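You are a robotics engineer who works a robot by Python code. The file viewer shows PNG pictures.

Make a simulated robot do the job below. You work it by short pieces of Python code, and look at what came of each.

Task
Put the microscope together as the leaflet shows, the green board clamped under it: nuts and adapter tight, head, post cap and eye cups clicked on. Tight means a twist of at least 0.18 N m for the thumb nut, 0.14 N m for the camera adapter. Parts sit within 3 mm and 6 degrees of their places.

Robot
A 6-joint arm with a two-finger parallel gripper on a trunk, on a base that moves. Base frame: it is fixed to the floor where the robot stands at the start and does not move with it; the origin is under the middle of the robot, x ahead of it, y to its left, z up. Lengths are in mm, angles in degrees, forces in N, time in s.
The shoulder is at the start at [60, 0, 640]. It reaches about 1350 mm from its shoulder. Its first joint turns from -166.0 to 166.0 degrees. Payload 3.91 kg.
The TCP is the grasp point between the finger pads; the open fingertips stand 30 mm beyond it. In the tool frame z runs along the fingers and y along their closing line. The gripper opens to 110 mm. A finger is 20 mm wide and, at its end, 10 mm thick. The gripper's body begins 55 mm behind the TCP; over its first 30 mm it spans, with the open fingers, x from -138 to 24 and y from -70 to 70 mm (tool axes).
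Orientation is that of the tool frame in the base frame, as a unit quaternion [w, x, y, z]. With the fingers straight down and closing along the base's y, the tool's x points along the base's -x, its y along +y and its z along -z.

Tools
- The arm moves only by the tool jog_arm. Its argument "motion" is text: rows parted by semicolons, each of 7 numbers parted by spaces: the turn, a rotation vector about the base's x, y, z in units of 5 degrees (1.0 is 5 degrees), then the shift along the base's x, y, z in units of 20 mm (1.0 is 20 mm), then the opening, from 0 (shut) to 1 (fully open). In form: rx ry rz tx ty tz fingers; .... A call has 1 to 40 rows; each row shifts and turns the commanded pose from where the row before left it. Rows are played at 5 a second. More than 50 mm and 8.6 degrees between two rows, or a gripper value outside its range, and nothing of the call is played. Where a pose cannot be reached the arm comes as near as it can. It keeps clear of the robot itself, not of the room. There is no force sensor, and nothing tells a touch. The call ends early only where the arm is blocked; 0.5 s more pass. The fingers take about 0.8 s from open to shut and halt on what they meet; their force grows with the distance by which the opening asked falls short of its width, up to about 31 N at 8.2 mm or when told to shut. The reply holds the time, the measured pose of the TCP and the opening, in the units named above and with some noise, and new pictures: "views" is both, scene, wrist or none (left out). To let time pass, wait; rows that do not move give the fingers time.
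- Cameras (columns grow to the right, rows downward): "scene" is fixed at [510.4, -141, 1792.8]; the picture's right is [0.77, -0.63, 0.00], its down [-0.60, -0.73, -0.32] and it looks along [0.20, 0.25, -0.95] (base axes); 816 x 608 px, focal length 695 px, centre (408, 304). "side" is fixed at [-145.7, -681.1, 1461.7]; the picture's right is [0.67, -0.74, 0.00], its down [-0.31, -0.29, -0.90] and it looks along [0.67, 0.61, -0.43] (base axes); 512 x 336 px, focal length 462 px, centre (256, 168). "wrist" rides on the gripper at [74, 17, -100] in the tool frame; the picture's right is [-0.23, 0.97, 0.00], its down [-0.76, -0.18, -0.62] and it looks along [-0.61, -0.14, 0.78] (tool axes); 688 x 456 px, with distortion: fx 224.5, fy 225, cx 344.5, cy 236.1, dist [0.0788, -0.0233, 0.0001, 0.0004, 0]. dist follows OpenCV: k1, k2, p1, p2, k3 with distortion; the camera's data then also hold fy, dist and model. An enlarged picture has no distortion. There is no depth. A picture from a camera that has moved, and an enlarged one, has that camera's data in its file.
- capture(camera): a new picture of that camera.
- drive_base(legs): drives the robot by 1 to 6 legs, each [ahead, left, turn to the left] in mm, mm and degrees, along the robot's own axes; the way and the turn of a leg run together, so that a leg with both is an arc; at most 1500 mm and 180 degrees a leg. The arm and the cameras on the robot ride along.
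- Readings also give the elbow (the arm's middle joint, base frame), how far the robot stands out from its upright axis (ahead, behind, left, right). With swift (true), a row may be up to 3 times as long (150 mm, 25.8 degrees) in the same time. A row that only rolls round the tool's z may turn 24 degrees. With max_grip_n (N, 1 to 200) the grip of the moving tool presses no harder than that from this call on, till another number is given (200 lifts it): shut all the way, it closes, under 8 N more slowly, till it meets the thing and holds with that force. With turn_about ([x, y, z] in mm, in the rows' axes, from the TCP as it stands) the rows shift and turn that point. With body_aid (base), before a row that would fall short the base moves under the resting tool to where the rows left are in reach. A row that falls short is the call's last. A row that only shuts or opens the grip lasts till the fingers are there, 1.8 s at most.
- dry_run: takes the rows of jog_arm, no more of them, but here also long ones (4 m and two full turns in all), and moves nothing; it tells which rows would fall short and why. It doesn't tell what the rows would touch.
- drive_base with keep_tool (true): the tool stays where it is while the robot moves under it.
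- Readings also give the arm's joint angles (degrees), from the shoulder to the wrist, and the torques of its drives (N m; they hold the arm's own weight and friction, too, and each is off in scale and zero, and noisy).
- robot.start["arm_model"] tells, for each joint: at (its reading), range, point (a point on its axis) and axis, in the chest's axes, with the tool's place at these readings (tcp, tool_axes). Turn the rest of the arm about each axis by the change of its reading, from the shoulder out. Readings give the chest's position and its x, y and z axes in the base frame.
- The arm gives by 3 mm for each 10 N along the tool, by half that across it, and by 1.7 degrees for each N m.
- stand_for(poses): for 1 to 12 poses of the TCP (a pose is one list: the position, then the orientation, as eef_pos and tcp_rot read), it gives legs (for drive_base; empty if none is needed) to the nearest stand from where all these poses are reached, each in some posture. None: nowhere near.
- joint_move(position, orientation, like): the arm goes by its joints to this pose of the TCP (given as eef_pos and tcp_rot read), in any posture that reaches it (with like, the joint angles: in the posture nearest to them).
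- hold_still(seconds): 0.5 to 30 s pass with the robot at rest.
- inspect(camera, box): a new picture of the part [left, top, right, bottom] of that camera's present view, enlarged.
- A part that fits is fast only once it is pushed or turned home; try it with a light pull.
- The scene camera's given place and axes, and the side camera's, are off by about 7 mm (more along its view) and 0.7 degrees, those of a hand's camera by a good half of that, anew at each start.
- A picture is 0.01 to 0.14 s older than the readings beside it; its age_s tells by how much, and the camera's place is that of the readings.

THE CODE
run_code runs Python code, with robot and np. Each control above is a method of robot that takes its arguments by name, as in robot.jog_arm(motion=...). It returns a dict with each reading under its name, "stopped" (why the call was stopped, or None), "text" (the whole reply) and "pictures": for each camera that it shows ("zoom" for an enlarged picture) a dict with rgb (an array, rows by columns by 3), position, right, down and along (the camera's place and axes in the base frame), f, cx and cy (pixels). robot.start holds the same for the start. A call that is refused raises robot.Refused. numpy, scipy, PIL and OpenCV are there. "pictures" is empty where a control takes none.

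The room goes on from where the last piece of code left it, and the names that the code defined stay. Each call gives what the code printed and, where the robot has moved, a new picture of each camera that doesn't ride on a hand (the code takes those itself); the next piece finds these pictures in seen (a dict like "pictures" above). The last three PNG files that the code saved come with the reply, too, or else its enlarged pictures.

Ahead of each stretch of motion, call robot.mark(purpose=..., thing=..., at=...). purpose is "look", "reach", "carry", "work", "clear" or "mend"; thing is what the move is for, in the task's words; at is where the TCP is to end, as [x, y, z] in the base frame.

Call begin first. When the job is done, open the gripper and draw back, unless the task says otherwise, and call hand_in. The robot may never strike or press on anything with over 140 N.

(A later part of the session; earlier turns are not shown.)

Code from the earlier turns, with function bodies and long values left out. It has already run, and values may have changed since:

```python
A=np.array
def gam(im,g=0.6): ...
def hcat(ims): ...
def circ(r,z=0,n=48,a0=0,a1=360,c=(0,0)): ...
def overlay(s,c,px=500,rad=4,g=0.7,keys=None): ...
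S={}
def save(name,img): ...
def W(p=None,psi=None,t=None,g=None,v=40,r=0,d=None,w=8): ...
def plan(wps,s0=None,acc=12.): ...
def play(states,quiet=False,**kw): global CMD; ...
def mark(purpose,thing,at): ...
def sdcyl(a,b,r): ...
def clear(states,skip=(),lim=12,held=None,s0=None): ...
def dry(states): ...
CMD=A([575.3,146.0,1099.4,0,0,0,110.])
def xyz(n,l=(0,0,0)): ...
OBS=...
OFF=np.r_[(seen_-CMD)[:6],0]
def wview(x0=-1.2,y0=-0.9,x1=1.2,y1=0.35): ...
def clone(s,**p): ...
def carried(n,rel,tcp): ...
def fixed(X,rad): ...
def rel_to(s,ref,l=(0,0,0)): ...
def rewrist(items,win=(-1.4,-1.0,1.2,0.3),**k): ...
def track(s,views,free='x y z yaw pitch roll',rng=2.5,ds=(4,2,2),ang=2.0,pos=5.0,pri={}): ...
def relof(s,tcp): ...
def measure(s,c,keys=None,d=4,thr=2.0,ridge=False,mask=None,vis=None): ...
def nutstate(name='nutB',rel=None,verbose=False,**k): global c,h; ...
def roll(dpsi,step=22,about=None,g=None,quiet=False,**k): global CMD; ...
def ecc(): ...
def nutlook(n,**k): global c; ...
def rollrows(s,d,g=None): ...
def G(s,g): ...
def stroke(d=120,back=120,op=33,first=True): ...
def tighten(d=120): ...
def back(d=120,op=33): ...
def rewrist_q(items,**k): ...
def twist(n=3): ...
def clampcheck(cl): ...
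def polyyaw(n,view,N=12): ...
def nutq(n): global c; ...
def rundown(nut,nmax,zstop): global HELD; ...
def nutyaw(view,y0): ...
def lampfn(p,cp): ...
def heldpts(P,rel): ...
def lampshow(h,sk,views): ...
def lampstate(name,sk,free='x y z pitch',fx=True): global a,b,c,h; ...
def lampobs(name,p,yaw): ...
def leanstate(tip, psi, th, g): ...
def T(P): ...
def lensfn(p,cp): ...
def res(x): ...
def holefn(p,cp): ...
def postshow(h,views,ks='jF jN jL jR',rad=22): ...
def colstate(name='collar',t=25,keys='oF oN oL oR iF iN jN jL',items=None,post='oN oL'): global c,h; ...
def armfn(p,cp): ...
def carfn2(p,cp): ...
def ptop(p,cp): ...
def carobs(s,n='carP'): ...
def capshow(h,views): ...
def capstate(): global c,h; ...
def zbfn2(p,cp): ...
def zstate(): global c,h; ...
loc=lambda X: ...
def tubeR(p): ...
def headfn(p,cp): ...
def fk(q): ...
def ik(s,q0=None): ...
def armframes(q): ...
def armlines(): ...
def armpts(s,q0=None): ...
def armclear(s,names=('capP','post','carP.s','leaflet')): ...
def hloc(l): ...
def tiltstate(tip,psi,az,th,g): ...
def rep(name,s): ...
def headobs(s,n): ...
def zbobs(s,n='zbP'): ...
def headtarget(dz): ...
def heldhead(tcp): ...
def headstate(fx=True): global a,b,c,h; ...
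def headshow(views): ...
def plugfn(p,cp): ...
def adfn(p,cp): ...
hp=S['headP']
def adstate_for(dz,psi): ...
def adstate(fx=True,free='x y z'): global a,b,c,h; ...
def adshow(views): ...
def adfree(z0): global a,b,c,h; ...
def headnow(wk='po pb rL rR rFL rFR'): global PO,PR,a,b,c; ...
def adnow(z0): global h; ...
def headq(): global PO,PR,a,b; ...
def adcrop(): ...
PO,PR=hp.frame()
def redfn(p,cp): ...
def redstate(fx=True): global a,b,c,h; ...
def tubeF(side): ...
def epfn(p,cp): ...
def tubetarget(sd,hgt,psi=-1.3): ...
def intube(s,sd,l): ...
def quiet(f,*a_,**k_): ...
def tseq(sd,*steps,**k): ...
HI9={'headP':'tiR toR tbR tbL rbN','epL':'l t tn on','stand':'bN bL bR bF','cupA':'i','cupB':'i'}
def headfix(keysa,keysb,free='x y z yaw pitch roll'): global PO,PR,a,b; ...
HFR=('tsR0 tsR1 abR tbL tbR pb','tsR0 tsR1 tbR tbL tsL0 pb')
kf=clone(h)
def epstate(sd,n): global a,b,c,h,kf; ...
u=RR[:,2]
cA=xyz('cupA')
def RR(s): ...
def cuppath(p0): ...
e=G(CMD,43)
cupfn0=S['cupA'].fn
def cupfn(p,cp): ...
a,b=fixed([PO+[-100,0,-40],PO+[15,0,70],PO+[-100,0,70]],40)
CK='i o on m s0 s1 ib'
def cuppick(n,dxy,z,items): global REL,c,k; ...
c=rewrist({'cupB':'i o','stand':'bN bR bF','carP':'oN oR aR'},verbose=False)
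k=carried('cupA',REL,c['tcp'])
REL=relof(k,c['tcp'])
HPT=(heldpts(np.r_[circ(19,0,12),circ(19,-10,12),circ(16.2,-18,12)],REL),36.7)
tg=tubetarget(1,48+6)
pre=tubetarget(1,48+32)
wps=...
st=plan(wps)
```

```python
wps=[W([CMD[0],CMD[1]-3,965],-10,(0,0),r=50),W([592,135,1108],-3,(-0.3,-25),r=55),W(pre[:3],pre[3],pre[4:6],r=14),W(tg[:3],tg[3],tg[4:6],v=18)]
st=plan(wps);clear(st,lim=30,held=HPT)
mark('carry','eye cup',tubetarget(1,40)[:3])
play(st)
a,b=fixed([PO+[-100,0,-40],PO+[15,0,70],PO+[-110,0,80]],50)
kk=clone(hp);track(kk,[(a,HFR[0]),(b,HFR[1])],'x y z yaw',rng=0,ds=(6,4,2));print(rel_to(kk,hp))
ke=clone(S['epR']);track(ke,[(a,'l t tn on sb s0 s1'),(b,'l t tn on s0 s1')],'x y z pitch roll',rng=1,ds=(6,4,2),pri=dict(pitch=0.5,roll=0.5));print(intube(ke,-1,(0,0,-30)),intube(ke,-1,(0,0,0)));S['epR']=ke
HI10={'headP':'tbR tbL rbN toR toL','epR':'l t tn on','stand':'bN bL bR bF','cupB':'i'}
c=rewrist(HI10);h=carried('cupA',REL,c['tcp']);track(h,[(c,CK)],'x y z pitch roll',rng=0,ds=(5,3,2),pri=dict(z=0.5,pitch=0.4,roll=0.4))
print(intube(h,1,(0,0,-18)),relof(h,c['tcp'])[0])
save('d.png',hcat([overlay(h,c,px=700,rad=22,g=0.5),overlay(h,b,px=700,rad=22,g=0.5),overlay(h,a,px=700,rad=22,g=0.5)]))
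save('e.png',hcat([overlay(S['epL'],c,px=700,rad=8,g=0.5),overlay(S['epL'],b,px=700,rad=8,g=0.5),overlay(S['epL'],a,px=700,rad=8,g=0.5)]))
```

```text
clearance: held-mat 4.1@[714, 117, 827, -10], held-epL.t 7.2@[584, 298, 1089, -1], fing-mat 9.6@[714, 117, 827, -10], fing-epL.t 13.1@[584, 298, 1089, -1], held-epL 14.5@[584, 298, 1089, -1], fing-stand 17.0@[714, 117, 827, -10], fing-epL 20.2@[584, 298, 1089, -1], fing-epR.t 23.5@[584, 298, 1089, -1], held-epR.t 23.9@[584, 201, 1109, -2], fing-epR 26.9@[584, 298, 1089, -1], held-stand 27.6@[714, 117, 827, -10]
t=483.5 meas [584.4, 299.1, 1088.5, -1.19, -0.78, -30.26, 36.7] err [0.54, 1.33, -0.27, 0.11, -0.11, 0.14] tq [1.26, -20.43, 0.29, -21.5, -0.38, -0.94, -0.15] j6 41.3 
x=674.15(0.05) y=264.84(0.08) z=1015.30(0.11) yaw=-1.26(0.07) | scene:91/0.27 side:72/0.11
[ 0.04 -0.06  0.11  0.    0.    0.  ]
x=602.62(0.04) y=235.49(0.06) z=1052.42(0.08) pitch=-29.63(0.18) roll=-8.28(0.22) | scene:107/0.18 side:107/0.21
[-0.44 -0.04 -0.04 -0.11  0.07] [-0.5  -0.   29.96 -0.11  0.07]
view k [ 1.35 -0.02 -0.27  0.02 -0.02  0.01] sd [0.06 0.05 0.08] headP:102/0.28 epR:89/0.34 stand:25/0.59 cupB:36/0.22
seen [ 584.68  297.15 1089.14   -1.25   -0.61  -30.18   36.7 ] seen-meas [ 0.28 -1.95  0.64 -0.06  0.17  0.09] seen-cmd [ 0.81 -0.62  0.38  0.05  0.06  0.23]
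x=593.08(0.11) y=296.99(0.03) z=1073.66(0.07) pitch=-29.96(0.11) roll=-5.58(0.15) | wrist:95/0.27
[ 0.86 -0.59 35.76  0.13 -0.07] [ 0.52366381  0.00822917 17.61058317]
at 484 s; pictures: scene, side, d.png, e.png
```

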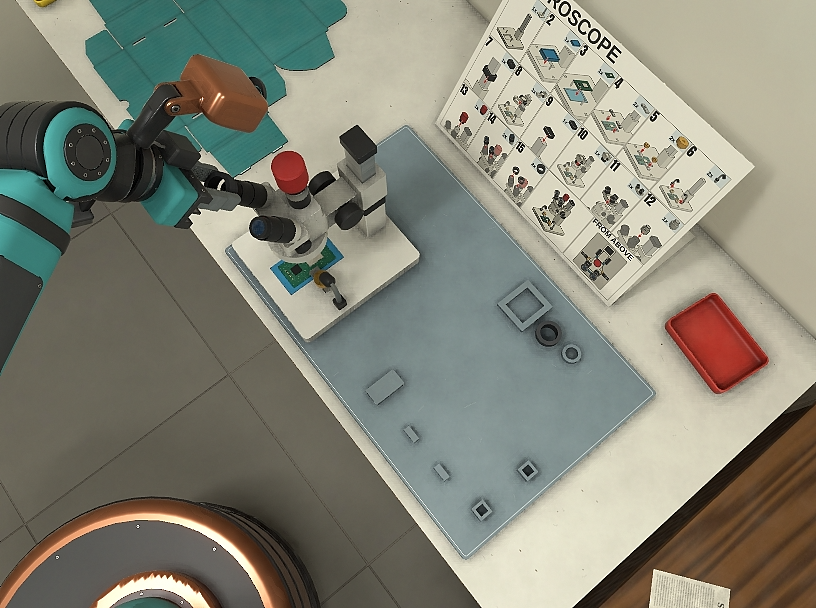

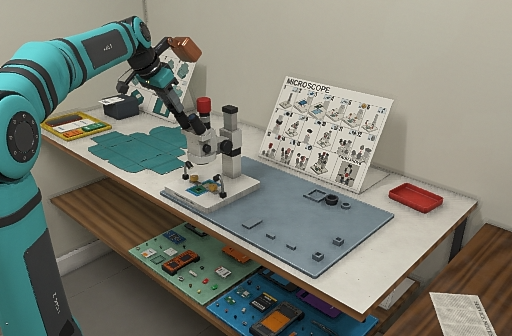

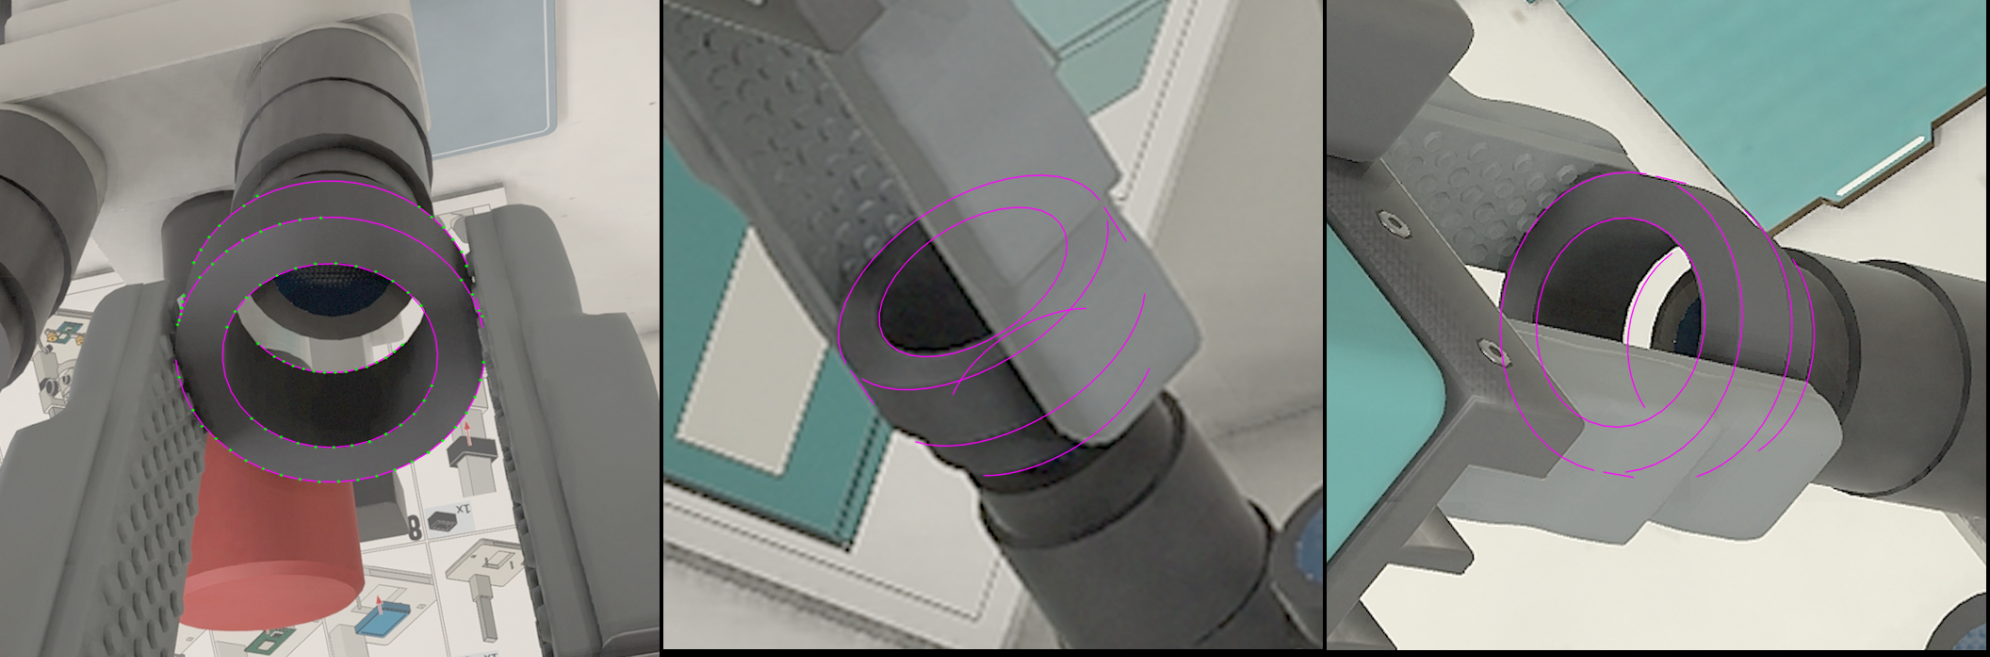

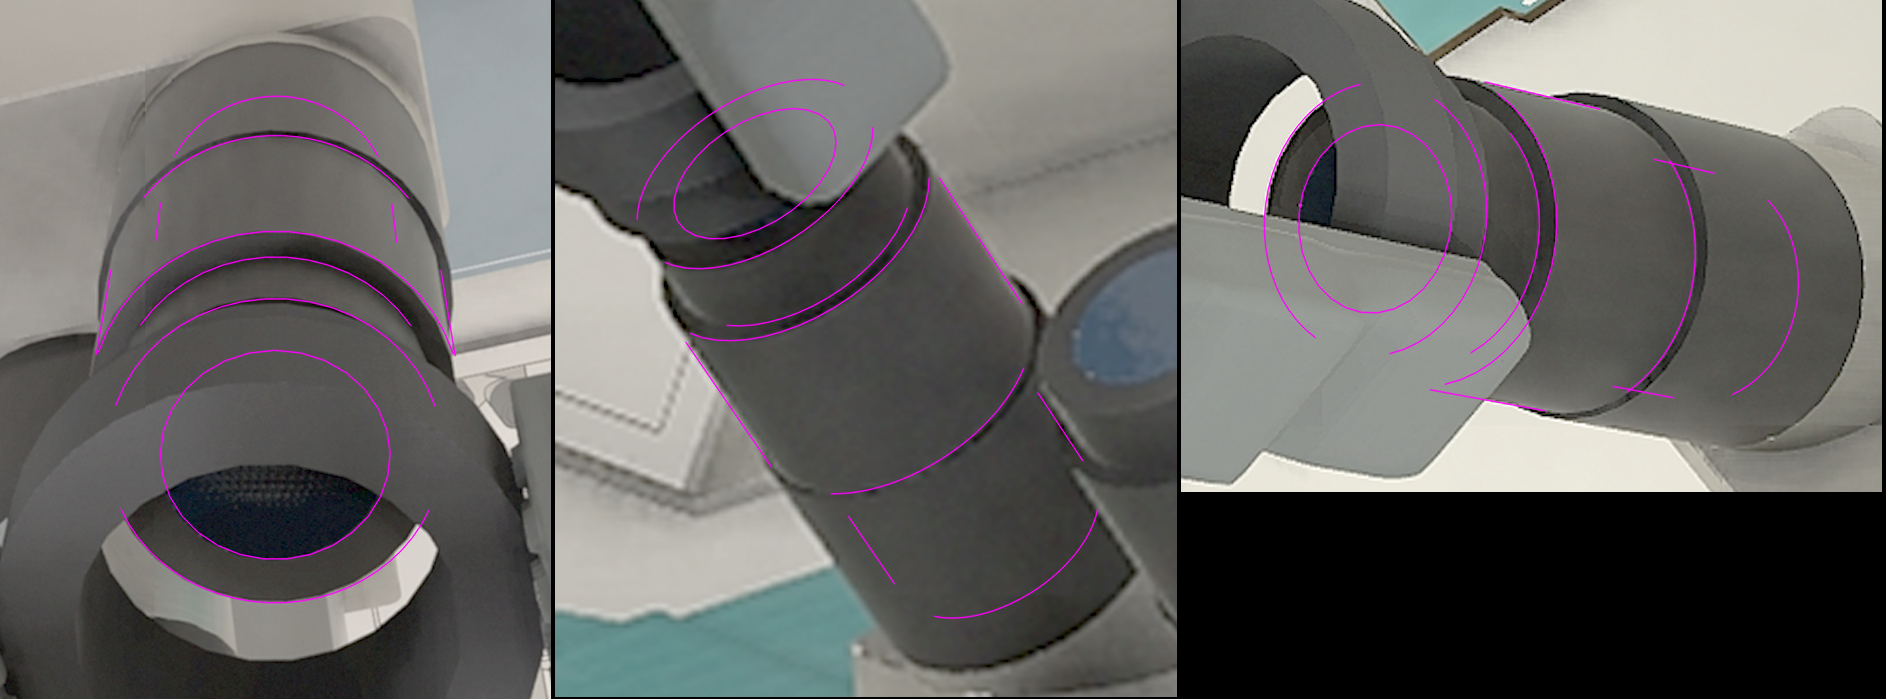

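```python
def cupstate(sd,n,wk='t on m',pic=True):
    global c,h,a,b,ke,kf,kef,kk
    en='epL' if sd>0 else 'epR'
    a,b=fixed([PO+[-100,0,-40],PO+[15,0,70],PO+[-110,0,80]],50)
    kk=clone(hp);quiet(track,kk,[(a,HFR[0]),(b,HFR[1])],'x y z yaw',rng=0.5,ds=(6,4,2));print('   head moved',rel_to(kk,hp)[:4])
    c=rewrist(HI10,verbose=False);h=carried(n,REL,c['tcp']);quiet(track,h,[(c,'i o on m s0 s1')],'x y z pitch roll',rng=0,ds=(6,3,2),pri=dict(z=1,pitch=0.4,roll=0.4))
    ke=clone(S[en]);quiet(track,ke,[(c,wk)],'x y z',rng=0,ds=(6,3,2),pri=dict(z=0.15))
    rc=intube(h,sd,(0,0,-18));re=intube(ke,sd,(0,0,0));print('   cup bottom',rc,'eyepiece top',re[:3],'diff',(rc-re).round(2),'in hand',relof(h,c['tcp'])[0].round(2))
    kf=clone(h);quiet(track,kf,[(a,'i o'),(b,'o i s0 s1')],'x y z',rng=0.5,ds=(5,3,2))
    kef=clone(S[en]);quiet(track,kef,[(a,'m s0 s1'),(b,'m s0 s1')],'x y z',rng=0.5,ds=(5,3,2))
    print('   fixed: cup',intube(kf,sd,(0,0,-18))[:3],'eyepiece',intube(kef,sd,(0,0,0))[:3])
    if pic: save('e.png',hcat([overlay(h,c,px=560,rad=18,g=0.5),overlay(kf,b,px=560,rad=18,g=0.5),overlay(kf,a,px=560,rad=18,g=0.5)]))
    return rc-re
r=cupstate(1,'cupA',pic=False)
tseq(1,(-r[0]*0.85,-r[1]*0.85,-3.3))
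r=cupstate(1,'cupA')
```

```text
head moved [ 0.04 -0.06  0.11  0.  ]
seen [ 584.68  297.15 1089.14   -1.25   -0.61  -30.18   36.7 ] seen-meas [ 0.28 -1.95  0.64 -0.06  0.17  0.09] seen-cmd [ 0.81 -0.62  0.38  0.05  0.06  0.23]
   cup bottom [ 0.79 -0.58 35.82  0.24 -0.05] eyepiece top [-0.44 -0.09 29.6 ] diff [ 1.23 -0.49  6.22  0.15 -0.02] in hand [ 0.56  0.02 17.55]
   fixed: cup [ 0.75 -0.56 36.28] eyepiece [-0.45 -0.01 30.06]
t=484.1 meas [585.8, 297.5, 1086.2, -1.19, -0.78, -30.26, 36.7] err [1.15, -0.67, 0.81, 0.11, -0.11, 0.14] tq [0.59, -19.8, -0.2, -21.86, -0.45, -1.09, -0.06] j6 41.4 
   err in tube axes [ 1.41 -0.64  0.1 ]
   head moved [ 0.04 -0.06  0.12  0.  ]
seen [ 585.43  297.1  1086.55   -1.26   -0.62  -30.16   36.7 ] seen-meas [-0.37 -0.4   0.35 -0.07  0.16  0.1 ] seen-cmd [ 0.78 -1.07  1.15  0.04  0.04  0.24]
   cup bottom [ 0.12 -0.63 33.19  0.25 -0.03] eyepiece top [-0.43 -0.09 29.59] diff [ 0.55 -0.54  3.6   0.16  0.  ] in hand [ 0.55  0.03 17.56]
   fixed: cup [ 0.05 -0.48 33.65] eyepiece [-0.45 -0.01 30.06]
at 484 s; pictures: scene, side, e.png
```

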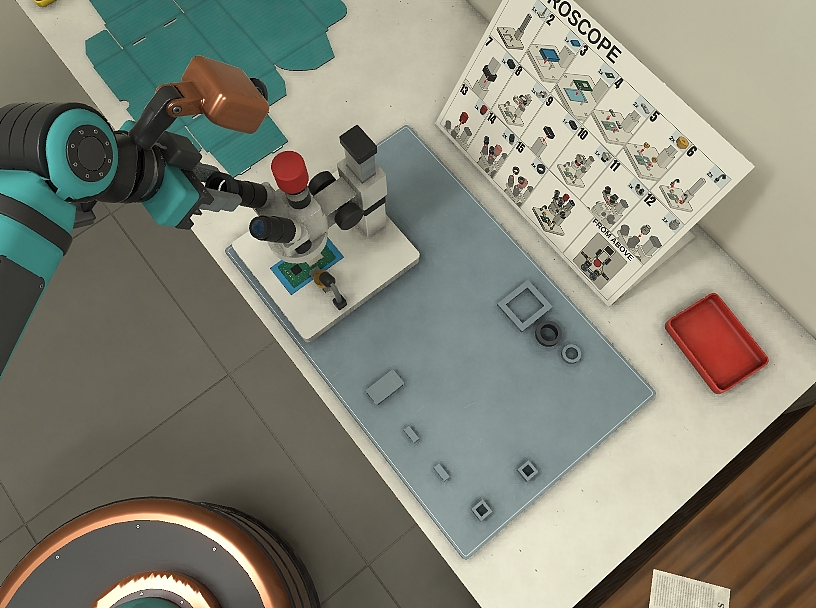

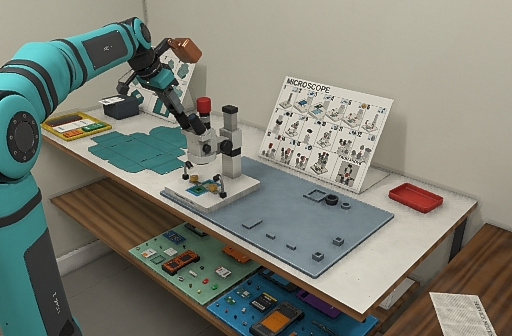

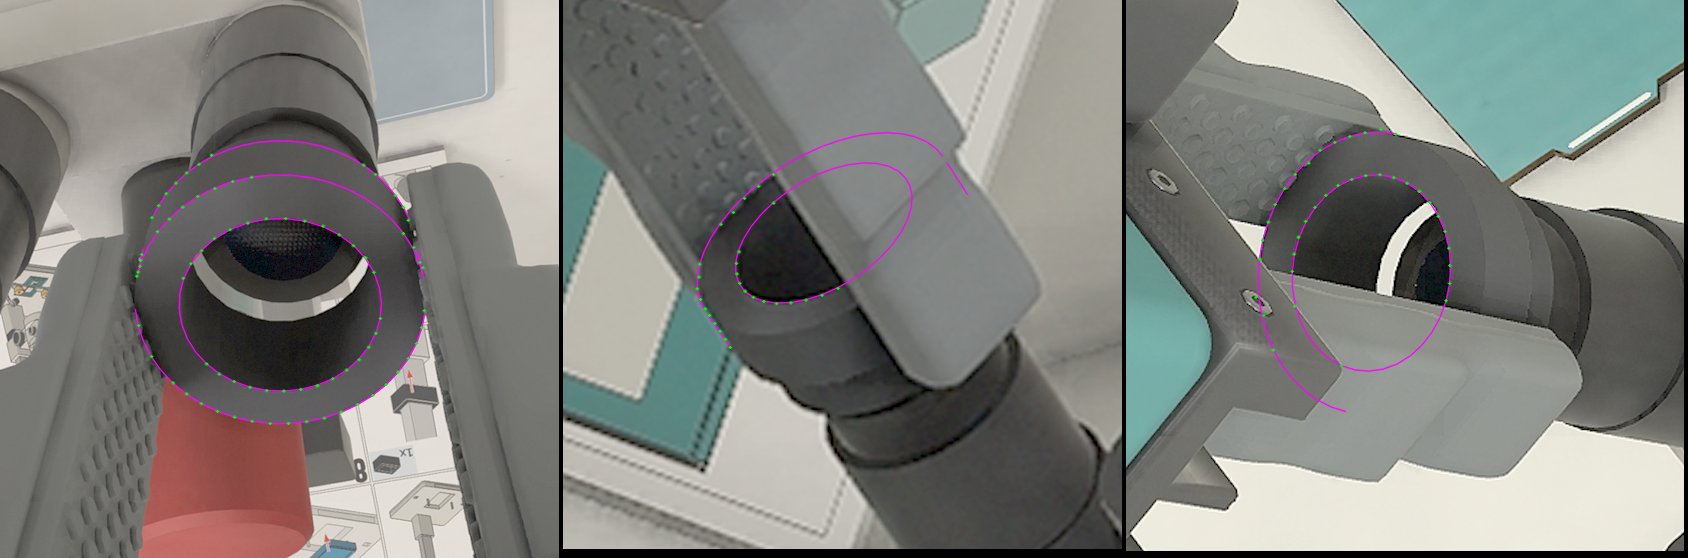

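```python
tseq(1,(-0.4,0.45,-2.2),(0,0,-4.2))
r=cupstate(1,'cupA',wk='l m')
```

```text
t=484.9 meas [589.1, 299.3, 1080.5, -1.3, -0.81, -30.12, 36.7] err [1.53, 0.74, 0.82, -0.0, -0.14, 0.28] tq [0.74, -21.27, -0.94, -21.97, -0.47, -1.18, -0.07] j6 41.5 
   err in tube axes [ 1.72  0.78 -0.06]
   head moved [ 0.04 -0.04  0.1  -0.01]
seen [ 588.82  298.13 1080.25   -1.25   -0.66  -30.08   36.7 ] seen-meas [-0.28 -1.17 -0.25  0.06  0.15  0.04] seen-cmd [ 1.25 -0.43  0.58  0.05  0.    0.32]
   cup bottom [-0.25  0.44 26.08  0.36  0.03] eyepiece top [-1.21  0.03 30.39] diff [ 0.96  0.41 -4.31  0.27  0.06] in hand [ 0.55  0.03 17.55]
   fixed: cup [-0.3   0.56 26.53] eyepiece [-0.41  0.29 30.05]
at 485 s; pictures: scene, side, e.png
```

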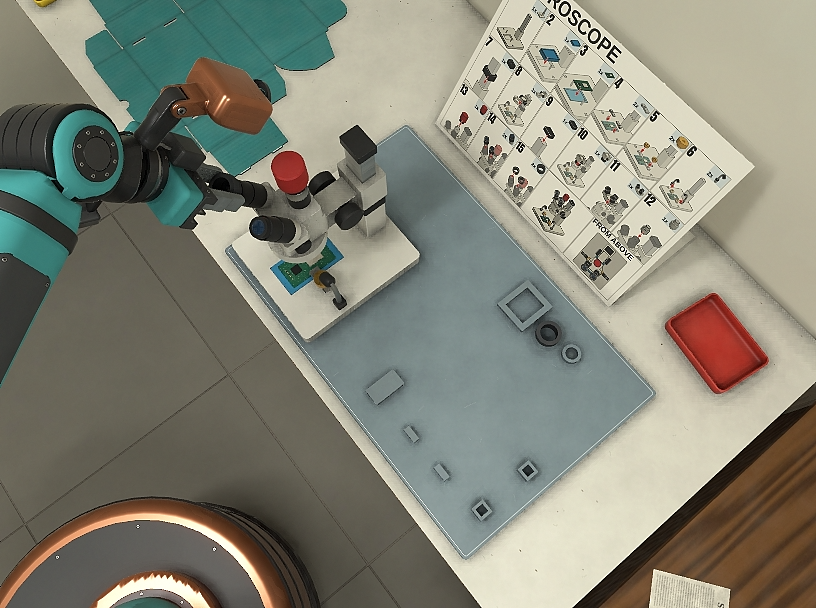

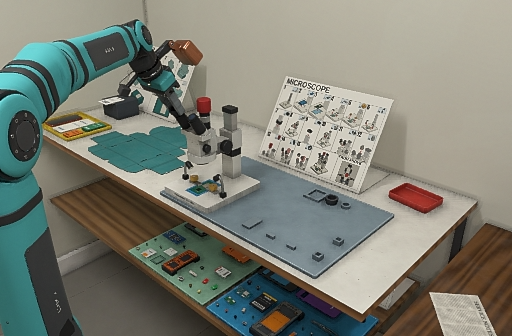

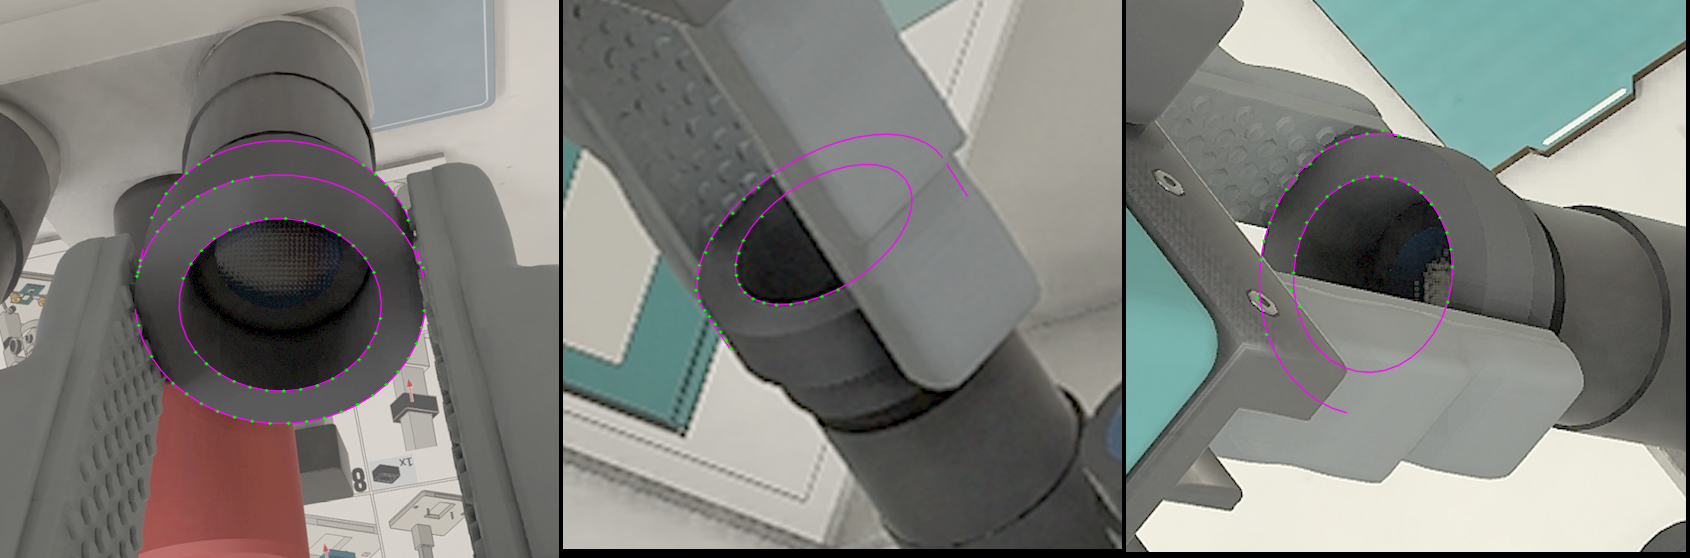

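```python
mark('work','eye cup',tubetarget(1,40)[:3])
tseq(1,(0,-0.3,-3),(0,0,-2.5),(0,0,-1.5))
r=cupstate(1,'cupA',wk='m')
```

```text
t=486.0 meas [590.5, 299.4, 1076.4, -1.19, -0.66, -30.37, 36.7] err [-0.62, 1.22, 2.75, 0.11, -0.0, 0.03] tq [1.77, -15.87, -0.05, -18.03, -0.61, -1.2, -0.2] j6 41.7 
   err in tube axes [0.84 1.2  2.7 ]
   head moved [ 0.04  0.03  0.04 -0.03]
seen [ 590.76  297.94 1076.26   -1.26   -0.7   -30.35   36.7 ] seen-meas [ 0.26 -1.46 -0.14 -0.07 -0.04  0.02] seen-cmd [-0.36 -0.25  2.61  0.04 -0.04  0.05]
   cup bottom [-0.43  0.25 21.7  -0.04  0.14] eyepiece top [-1.22 -0.01 30.39] diff [ 0.79  0.26 -8.69 -0.13  0.17] in hand [ 0.59  0.03 17.5 ]
   fixed: cup [-0.45  0.45 21.99] eyepiece [-0.55  0.69 29.62]
at 486 s; pictures: scene, side, e.png
```

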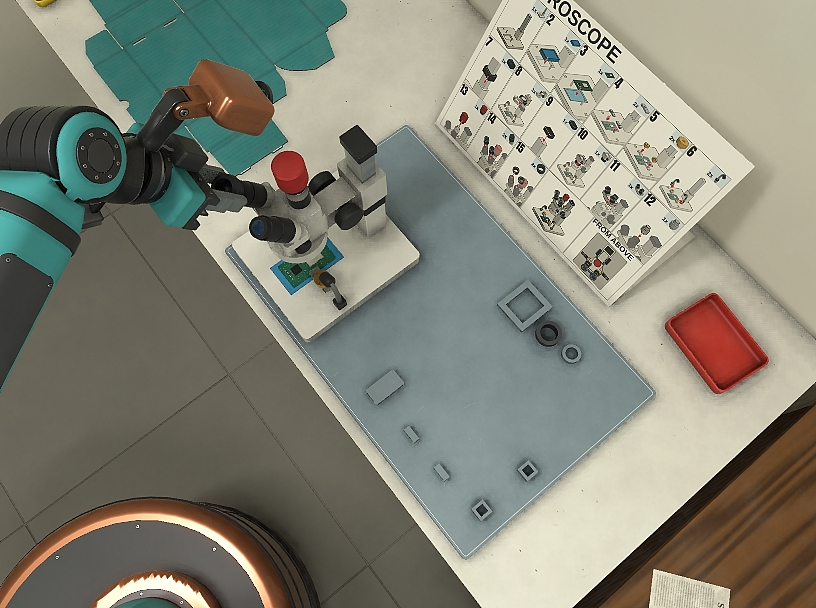

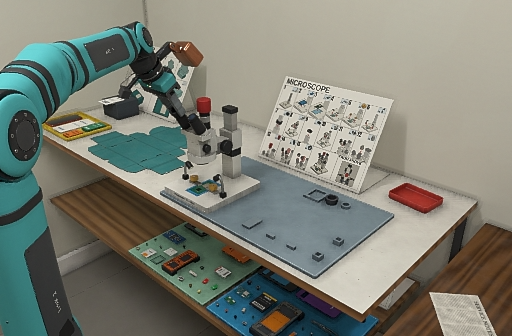

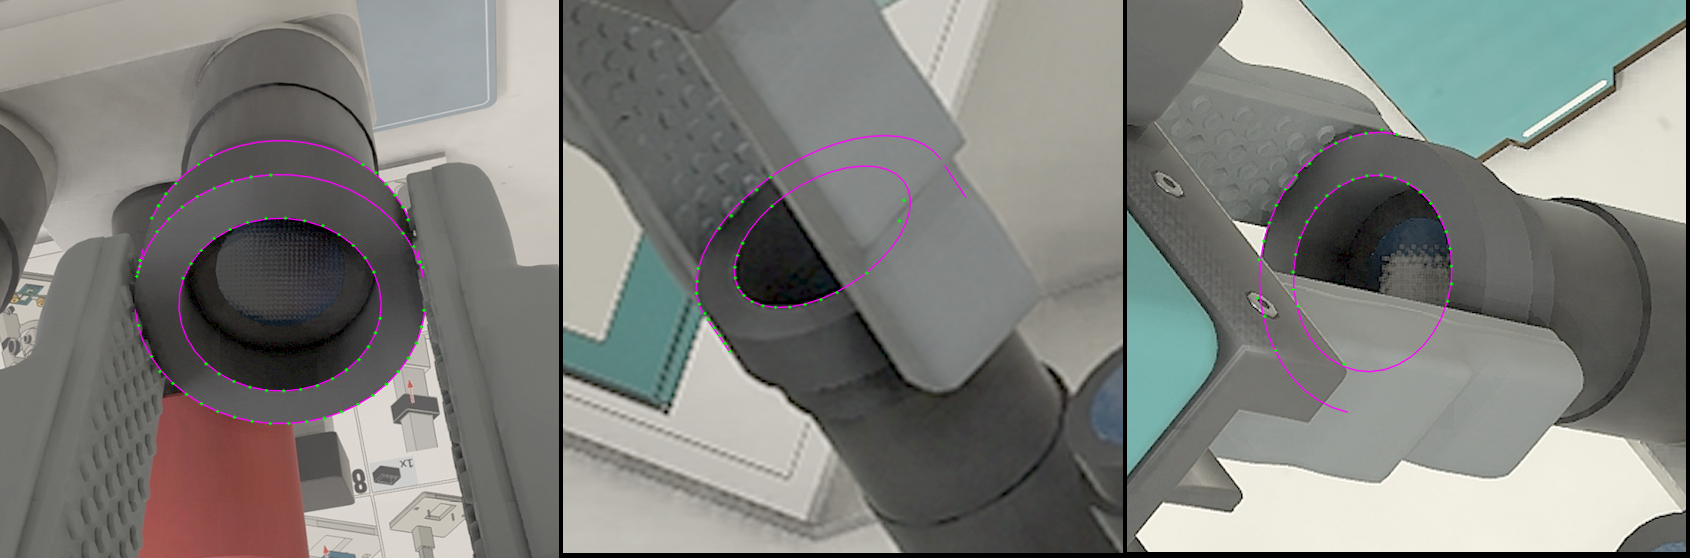

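```python
tseq(1,(0,0,-1.5),(0,0,-1.5))
r=cupstate(1,'cupA',wk='m')
```

```text
t=486.6 meas [590.4, 299.5, 1076.2, -1.19, -0.66, -30.37, 36.7] err [-2.24, 1.35, 5.13, 0.11, -0.0, 0.03] tq [3.39, -11.25, 0.13, -15.7, -0.46, -1.11, -0.1] j6 41.7 
   err in tube axes [0.65 1.3  5.58]
   head moved [ 0.01  0.05 -0.08 -0.03]
seen [ 590.65  297.93 1076.19   -1.25   -0.68  -30.5    36.7 ] seen-meas [ 0.25 -1.57 -0.01 -0.06 -0.01 -0.13] seen-cmd [-2.   -0.22  5.13  0.05 -0.01 -0.1 ]
   cup bottom [-0.46  0.27 21.69 -0.2   0.1 ] eyepiece top [-1.24  0.   30.4 ] diff [ 0.78  0.27 -8.71 -0.29  0.13] in hand [ 0.59  0.04 17.5 ]
   fixed: cup [-0.63  0.46 21.93] eyepiece [-0.68  0.72 29.52]
at 487 s; pictures: scene, side, e.png
```

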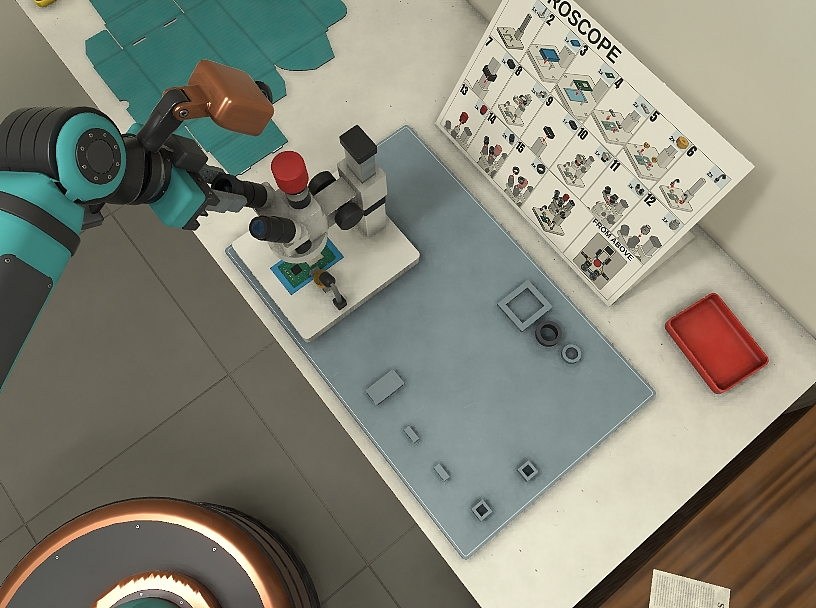

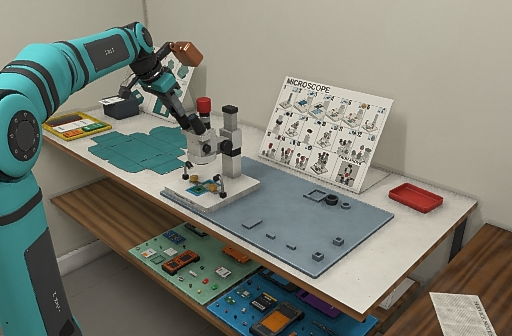

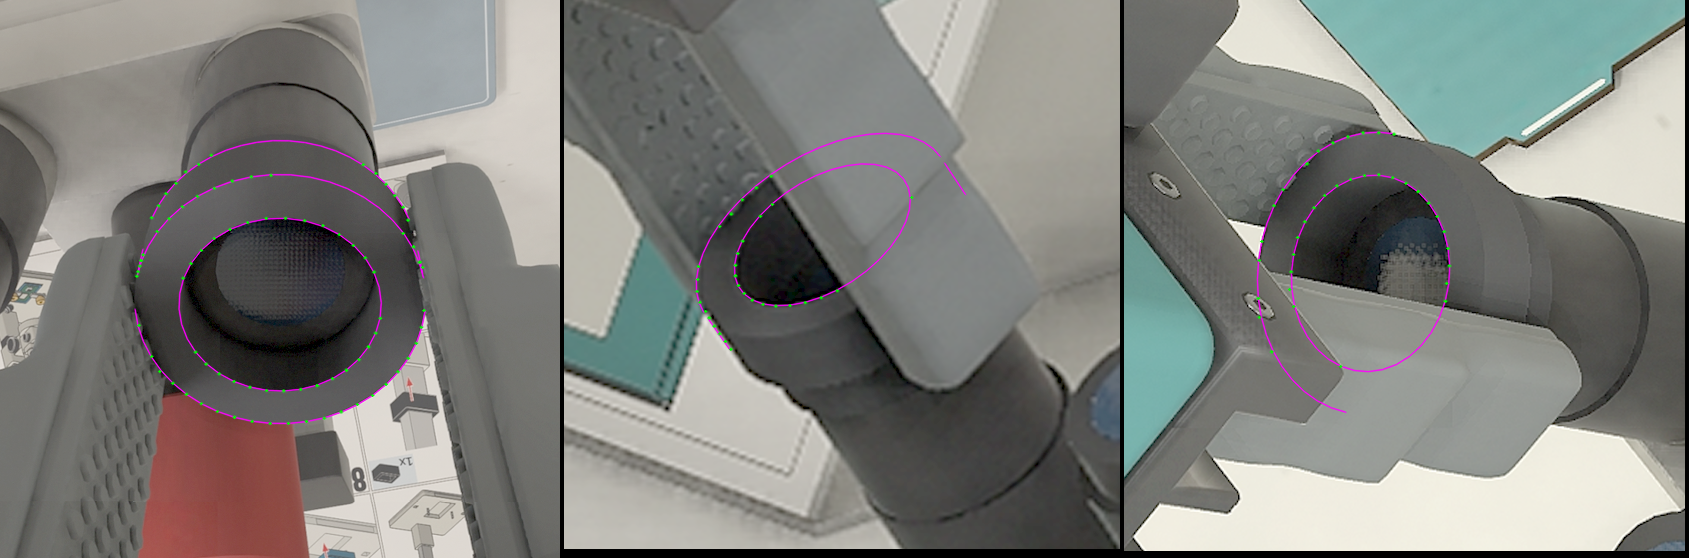

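```python
tseq(1,(0,0,5.0),(0,0,3.3))
r=cupstate(1,'cupA',wk='m')
```

```text
t=487.6 meas [590.1, 298.6, 1077.6, -1.19, -0.78, -30.37, 36.7] err [1.67, 0.36, -0.61, 0.11, -0.12, 0.03] tq [-1.59, -21.07, -1.12, -22.24, -0.09, -0.89, -0.1] j6 41.9 
   err in tube axes [ 1.12  0.4  -1.38]
   head moved [ 0.63  0.01  0.07 -0.25]
seen [ 589.92  298.19 1077.39   -1.19   -0.78  -30.48   36.7 ] seen-meas [-0.18 -0.41 -0.21 -0.   -0.   -0.11] seen-cmd [ 1.49 -0.05 -0.82  0.11 -0.12 -0.08]
   cup bottom [-0.51  0.44 23.16 -0.23  0.25] eyepiece top [ 0.15  0.26 29.59] diff [-0.66  0.18 -6.43 -0.32  0.28] in hand [ 0.62  0.04 17.44]
   fixed: cup [ 0.06  0.81 23.06] eyepiece [ 0.75 -0.16 29.  ]
at 488 s; pictures: scene, side, e.png
```

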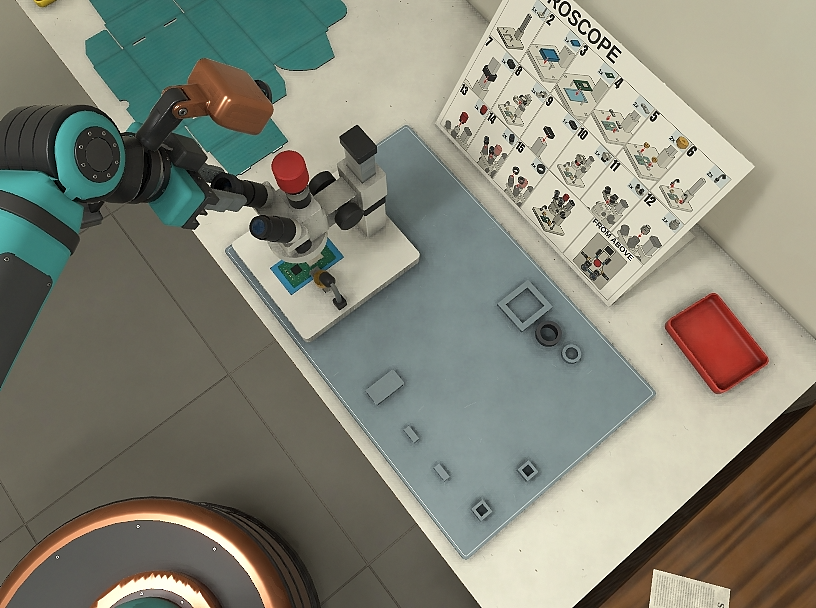

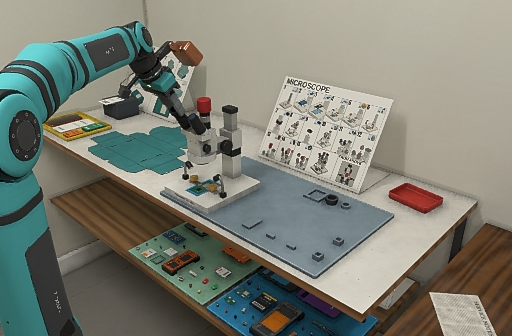

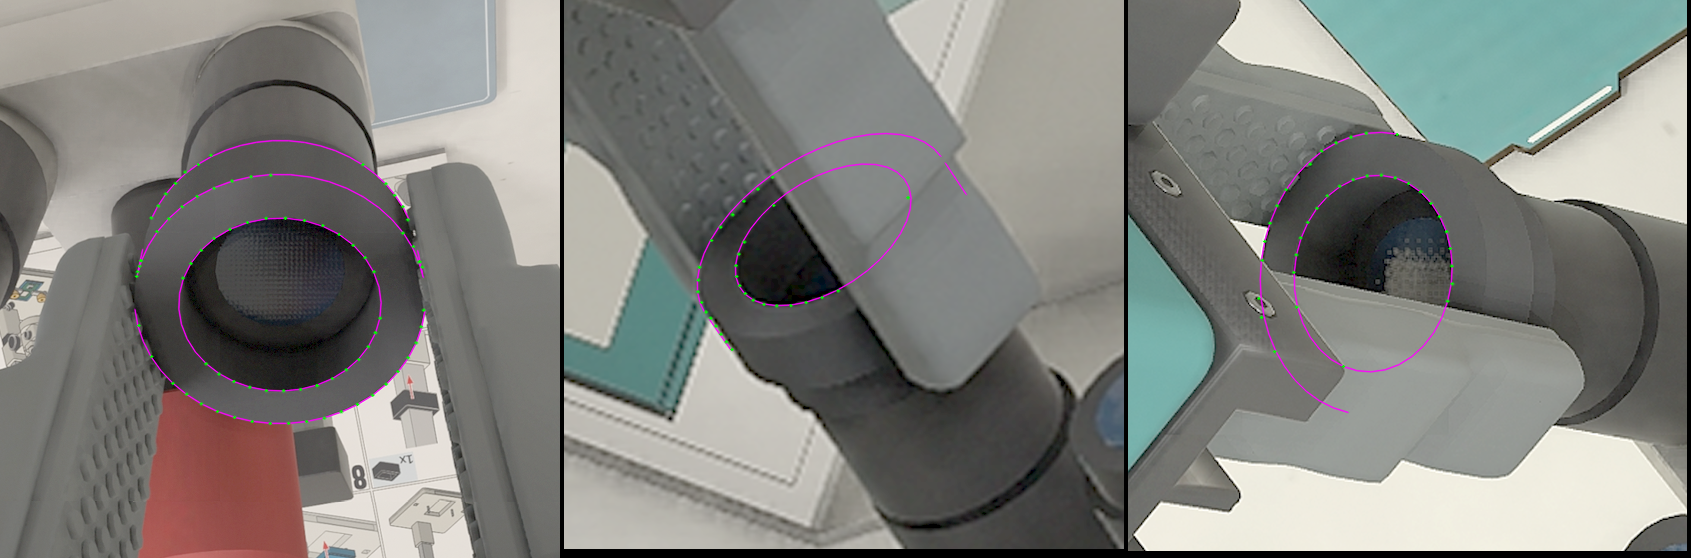

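```python
tseq(1,(-0.3,0,-3.6))
r=cupstate(1,'cupA',wk='m')
S['cupL']=clone(h);tLf,RLf=tubeF(1);u=RLf[:,2]
OBS['cupL']=sdcyl(tLf+u*30,tLf+u*40,19);OBS['cupL.n']=sdcyl(tLf+u*22,tLf+u*30,16.3)
cB=xyz('cupB');s0=G(CMD,47)
def cuppath(p0):
    return [W(p0+u*42,CMD[3],CMD[4:6],g=49,r=10),W([600,130,1112],-4,(-0.3,-24),g=50,r=60),W([cB[0],cB[1],965],-10,(0,0),g=50,r=70),W([cB[0],cB[1],852],-10,(0,0),g=50)]
st=plan(cuppath(CMD[:3]),s0);print(np.array(st).round(0));clear(st,lim=35,s0=s0)
print(OBS['nest'](A([cB])),[ (c_.cell_contents) for c_ in OBS['nest'].__closure__])
a,b=fixed([cB+[-60,-60,0],cB+[60,70,-18]],20);save('d.png',hcat([a['rgb'],b['rgb']]))
```

```text
t=488.1 meas [589.3, 298.0, 1074.9, -1.31, -0.81, -30.62, 36.7] err [-0.7, -0.21, -0.06, -0.01, -0.15, -0.22] tq [-0.6, -19.16, -0.09, -19.33, 0.17, -0.3, -0.24] j6 41.9 
   err in tube axes [-0.63 -0.22  0.3 ]
   head moved [ 0.58  0.    0.04 -0.24]
seen [ 590.42  297.94 1076.13   -1.15   -0.66  -30.6    36.7 ] seen-meas [ 1.12 -0.06  1.23  0.16  0.15  0.03] seen-cmd [ 0.43 -0.27  1.17  0.15  0.   -0.19]
   cup bottom [-0.66  0.26 21.84 -0.34  0.19] eyepiece top [-1.18 -0.06 30.36] diff [ 0.52  0.32 -8.52 -0.43  0.22] in hand [ 0.64  0.05 17.41]
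   fixed: cup [-0.18  0.63 21.66] eyepiece [ 0.04  0.57 29.74]
[[ 583.  298. 1087.   -1.   -1.  -30.   48.]
 [ 570.  296. 1109.   -1.   -1.  -30.   49.]
 [ 576.  260. 1111.   -2.   -1.  -29.   49.]
 [ 583.  222. 1112.   -3.   -0.  -27.   49.]
 [ 590.  183. 1112.   -3.   -0.  -26.   50.]
 [ 603.  146. 1108.   -4.   -0.  -24.   50.]
 [ 625.  115. 1098.   -5.   -0.  -22.   50.]
 [ 654.   93. 1082.   -5.   -0.  -19.   50.]
 [ 683.   72. 1066.   -6.   -0.  -16.   50.]
 [ 713.   52. 1049.   -7.   -0.  -14.   50.]
 [ 742.   32. 1033.   -7.   -0.  -11.   50.]
 [ 772.   11. 1017.   -8.   -0.   -8.   50.]
 [ 801.   -9. 1000.   -9.   -0.   -6.   50.]
 [ 830.  -29.  982.   -9.   -0.   -3.   50.]
 [ 853.  -45.  955.  -10.   -0.   -1.   50.]
 [ 864.  -53.  919.  -10.   -0.   -0.   50.]
 [ 864.  -53.  885.  -10.    0.    0.   50.]
 [ 864.  -53.  863.  -10.    0.    0.   50.]
 [ 864.  -53.  852.  -10.    0.    0.   50.]]
clearance: fing-cupL 4.1@[588, 298, 1079, -1], fing-cupL.n 6.9@[588, 298, 1079, -1], fing-epL.t 10.3@[588, 298, 1079, -1], fing-epL 12.6@[588, 298, 1079, -1], fing-epR.t 15.9@[588, 298, 1079, -1], fing-epR 16.6@[588, 298, 1079, -1], fing-cupB 17.2@[864, -53, 852, -10], fing-nest 26.0@[864, -53, 852, -10], fing-headP.tL 31.8@[588, 298, 1079, -1], copper-leaflet 32.7@[864, -53, 852, -10], fing-headP.tR 33.8@[588, 298, 1079, -1], fing-mat 34.1@[864, -53, 852, -10]
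[30.04475087] [array([[1., 0., 0.],
       [0., 1., 0.],
       [0., 0., 1.]]), array([868.,   3., 792.]), array([31.5, 28. ,  4. ])]
at 488 s; pictures: scene, side, e.png, d.png
```

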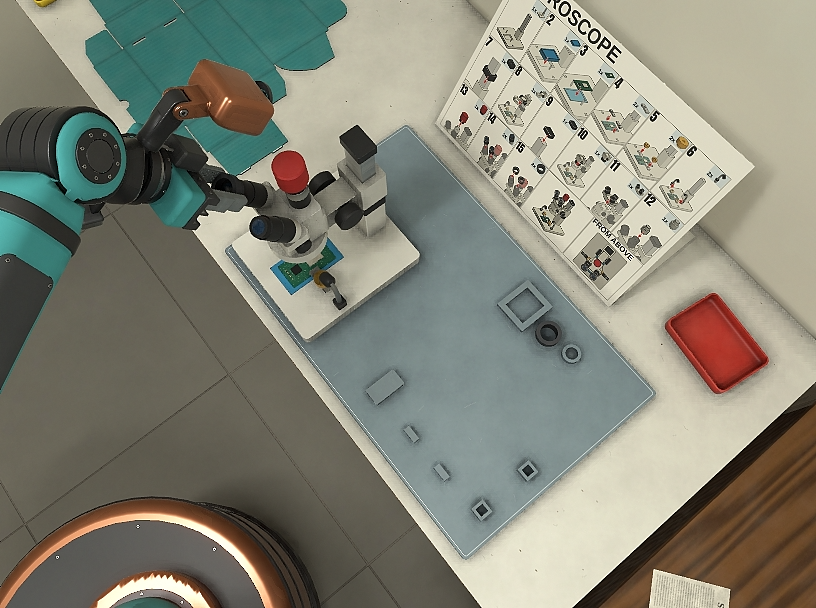

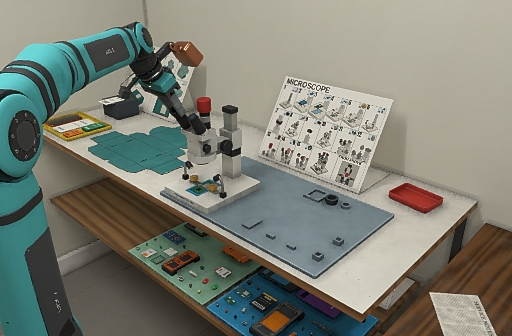

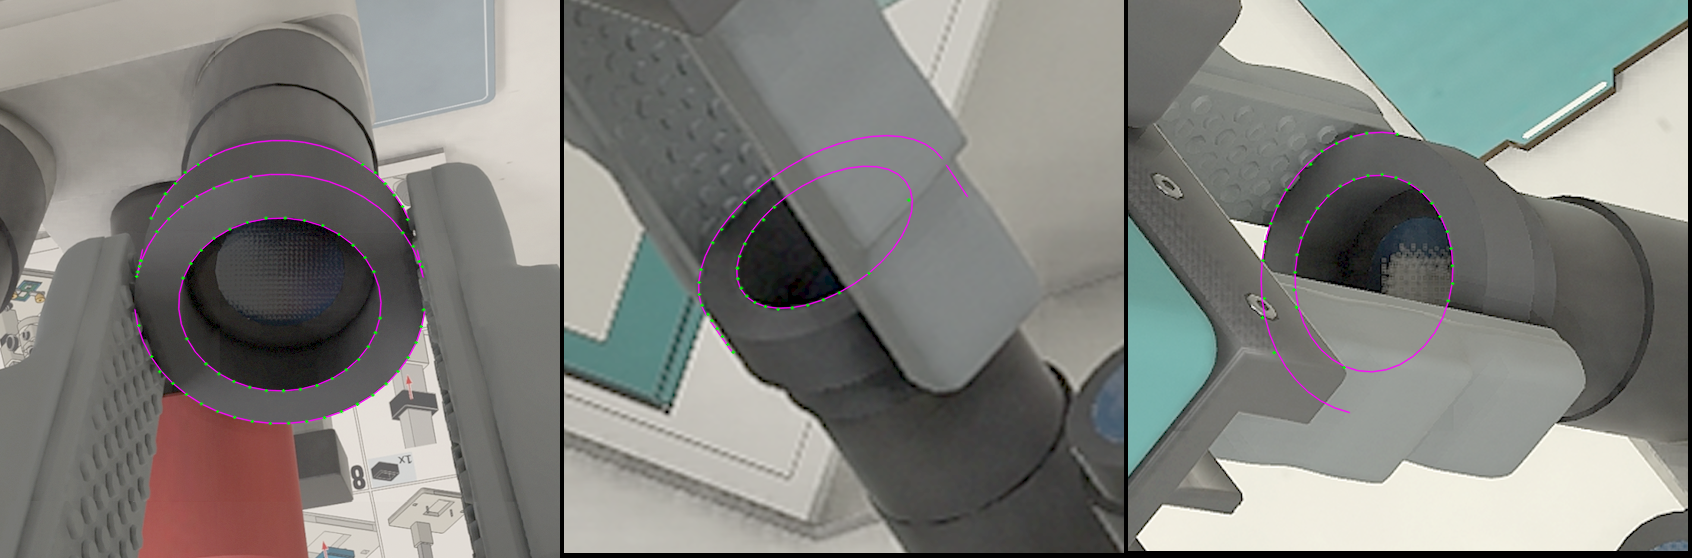

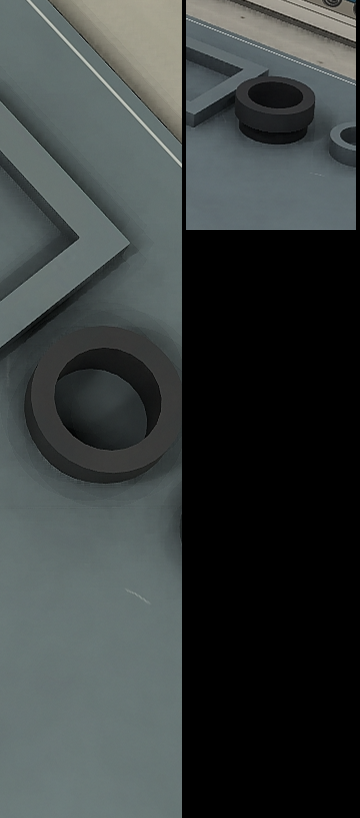

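```python
OBS['ringnest']=sdcyl(A([871.3,-97.3,788]),A([871.3,-97.3,797]),16)
for ps in (-70,-80,-90):
    e=A([cB[0],cB[1],823,ps,0,0,50]);e0=e.copy();e0[2]=960;print(ps,end=' ');clear([e],lim=50,s0=e0,skip=('cupB','mat'))
def cuppath(p0):
    return [W(p0+u*42,CMD[3],CMD[4:6],g=49,r=10),W([600,130,1112],-10,(-0.3,-24),g=50,r=60),W([cB[0],cB[1],965],-82,(0,0),g=50,r=70),W([cB[0],cB[1],852],-82,(0,0),g=50)]
st=plan(cuppath(CMD[:3]),s0);print(np.array(st).round(0));clear(st,lim=45,s0=s0);dry(st)
```

```text
-70 clearance: fing-nest 7.0@[864, -53, 823, -70], fing-ringnest 21.4@[864, -53, 823, -70]
-80 clearance: fing-nest 12.4@[864, -53, 823, -80], fing-ringnest 26.1@[864, -53, 823, -80]
-90 clearance: fing-nest 18.4@[864, -53, 823, -90], fing-ringnest 22.5@[864, -53, 823, -90]
[[ 583.  298. 1087.   -1.   -1.  -30.   48.]
 [ 571.  297. 1108.   -1.   -1.  -30.   49.]
 [ 575.  263. 1111.   -3.   -1.  -29.   49.]
 [ 582.  226. 1112.   -5.   -1.  -28.   49.]
 [ 589.  188. 1112.   -7.   -0.  -26.   50.]
 [ 600.  151. 1109.  -10.   -0.  -24.   50.]
 [ 620.  120. 1100.  -16.   -0.  -22.   50.]
 [ 647.   98. 1086.  -23.   -0.  -20.   50.]
 [ 673.   79. 1071.  -30.   -0.  -17.   50.]
 [ 700.   61. 1056.  -37.   -0.  -15.   50.]
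 [ 727.   42. 1042.  -45.   -0.  -12.   50.]
 [ 754.   24. 1027.  -52.   -0.  -10.   50.]
 [ 780.    5. 1012.  -59.   -0.   -8.   50.]
 [ 807.  -14.  997.  -66.   -0.   -5.   50.]
 [ 834.  -32.  980.  -74.   -0.   -3.   50.]
 [ 855.  -47.  952.  -80.   -0.   -1.   50.]
 [ 864.  -53.  916.  -82.   -0.   -0.   50.]
 [ 864.  -53.  883.  -82.    0.    0.   50.]
 [ 864.  -53.  862.  -82.    0.    0.   50.]
 [ 864.  -53.  852.  -82.    0.    0.   50.]]
clearance: fing-cupL 4.1@[588, 298, 1079, -1], fing-cupL.n 6.9@[588, 298, 1079, -1], fing-epL.t 10.2@[588, 298, 1079, -1], fing-epL 12.5@[588, 298, 1079, -1], fing-epR.t 15.9@[588, 298, 1079, -1], fing-epR 16.5@[588, 298, 1079, -1], fing-cupB 17.2@[864, -53, 852, -82], fing-nest 29.3@[864, -53, 852, -82], fing-headP.tL 31.7@[588, 298, 1079, -1], fing-headP.tR 33.7@[588, 298, 1079, -1], fing-mat 34.1@[864, -53, 852, -82], fing-ringnest 36.2@[864, -53, 852, -82], fing-redP 42.8@[588, 298, 1079, -1]
every row is in reach
at 488 s; pictures: scene, side
```

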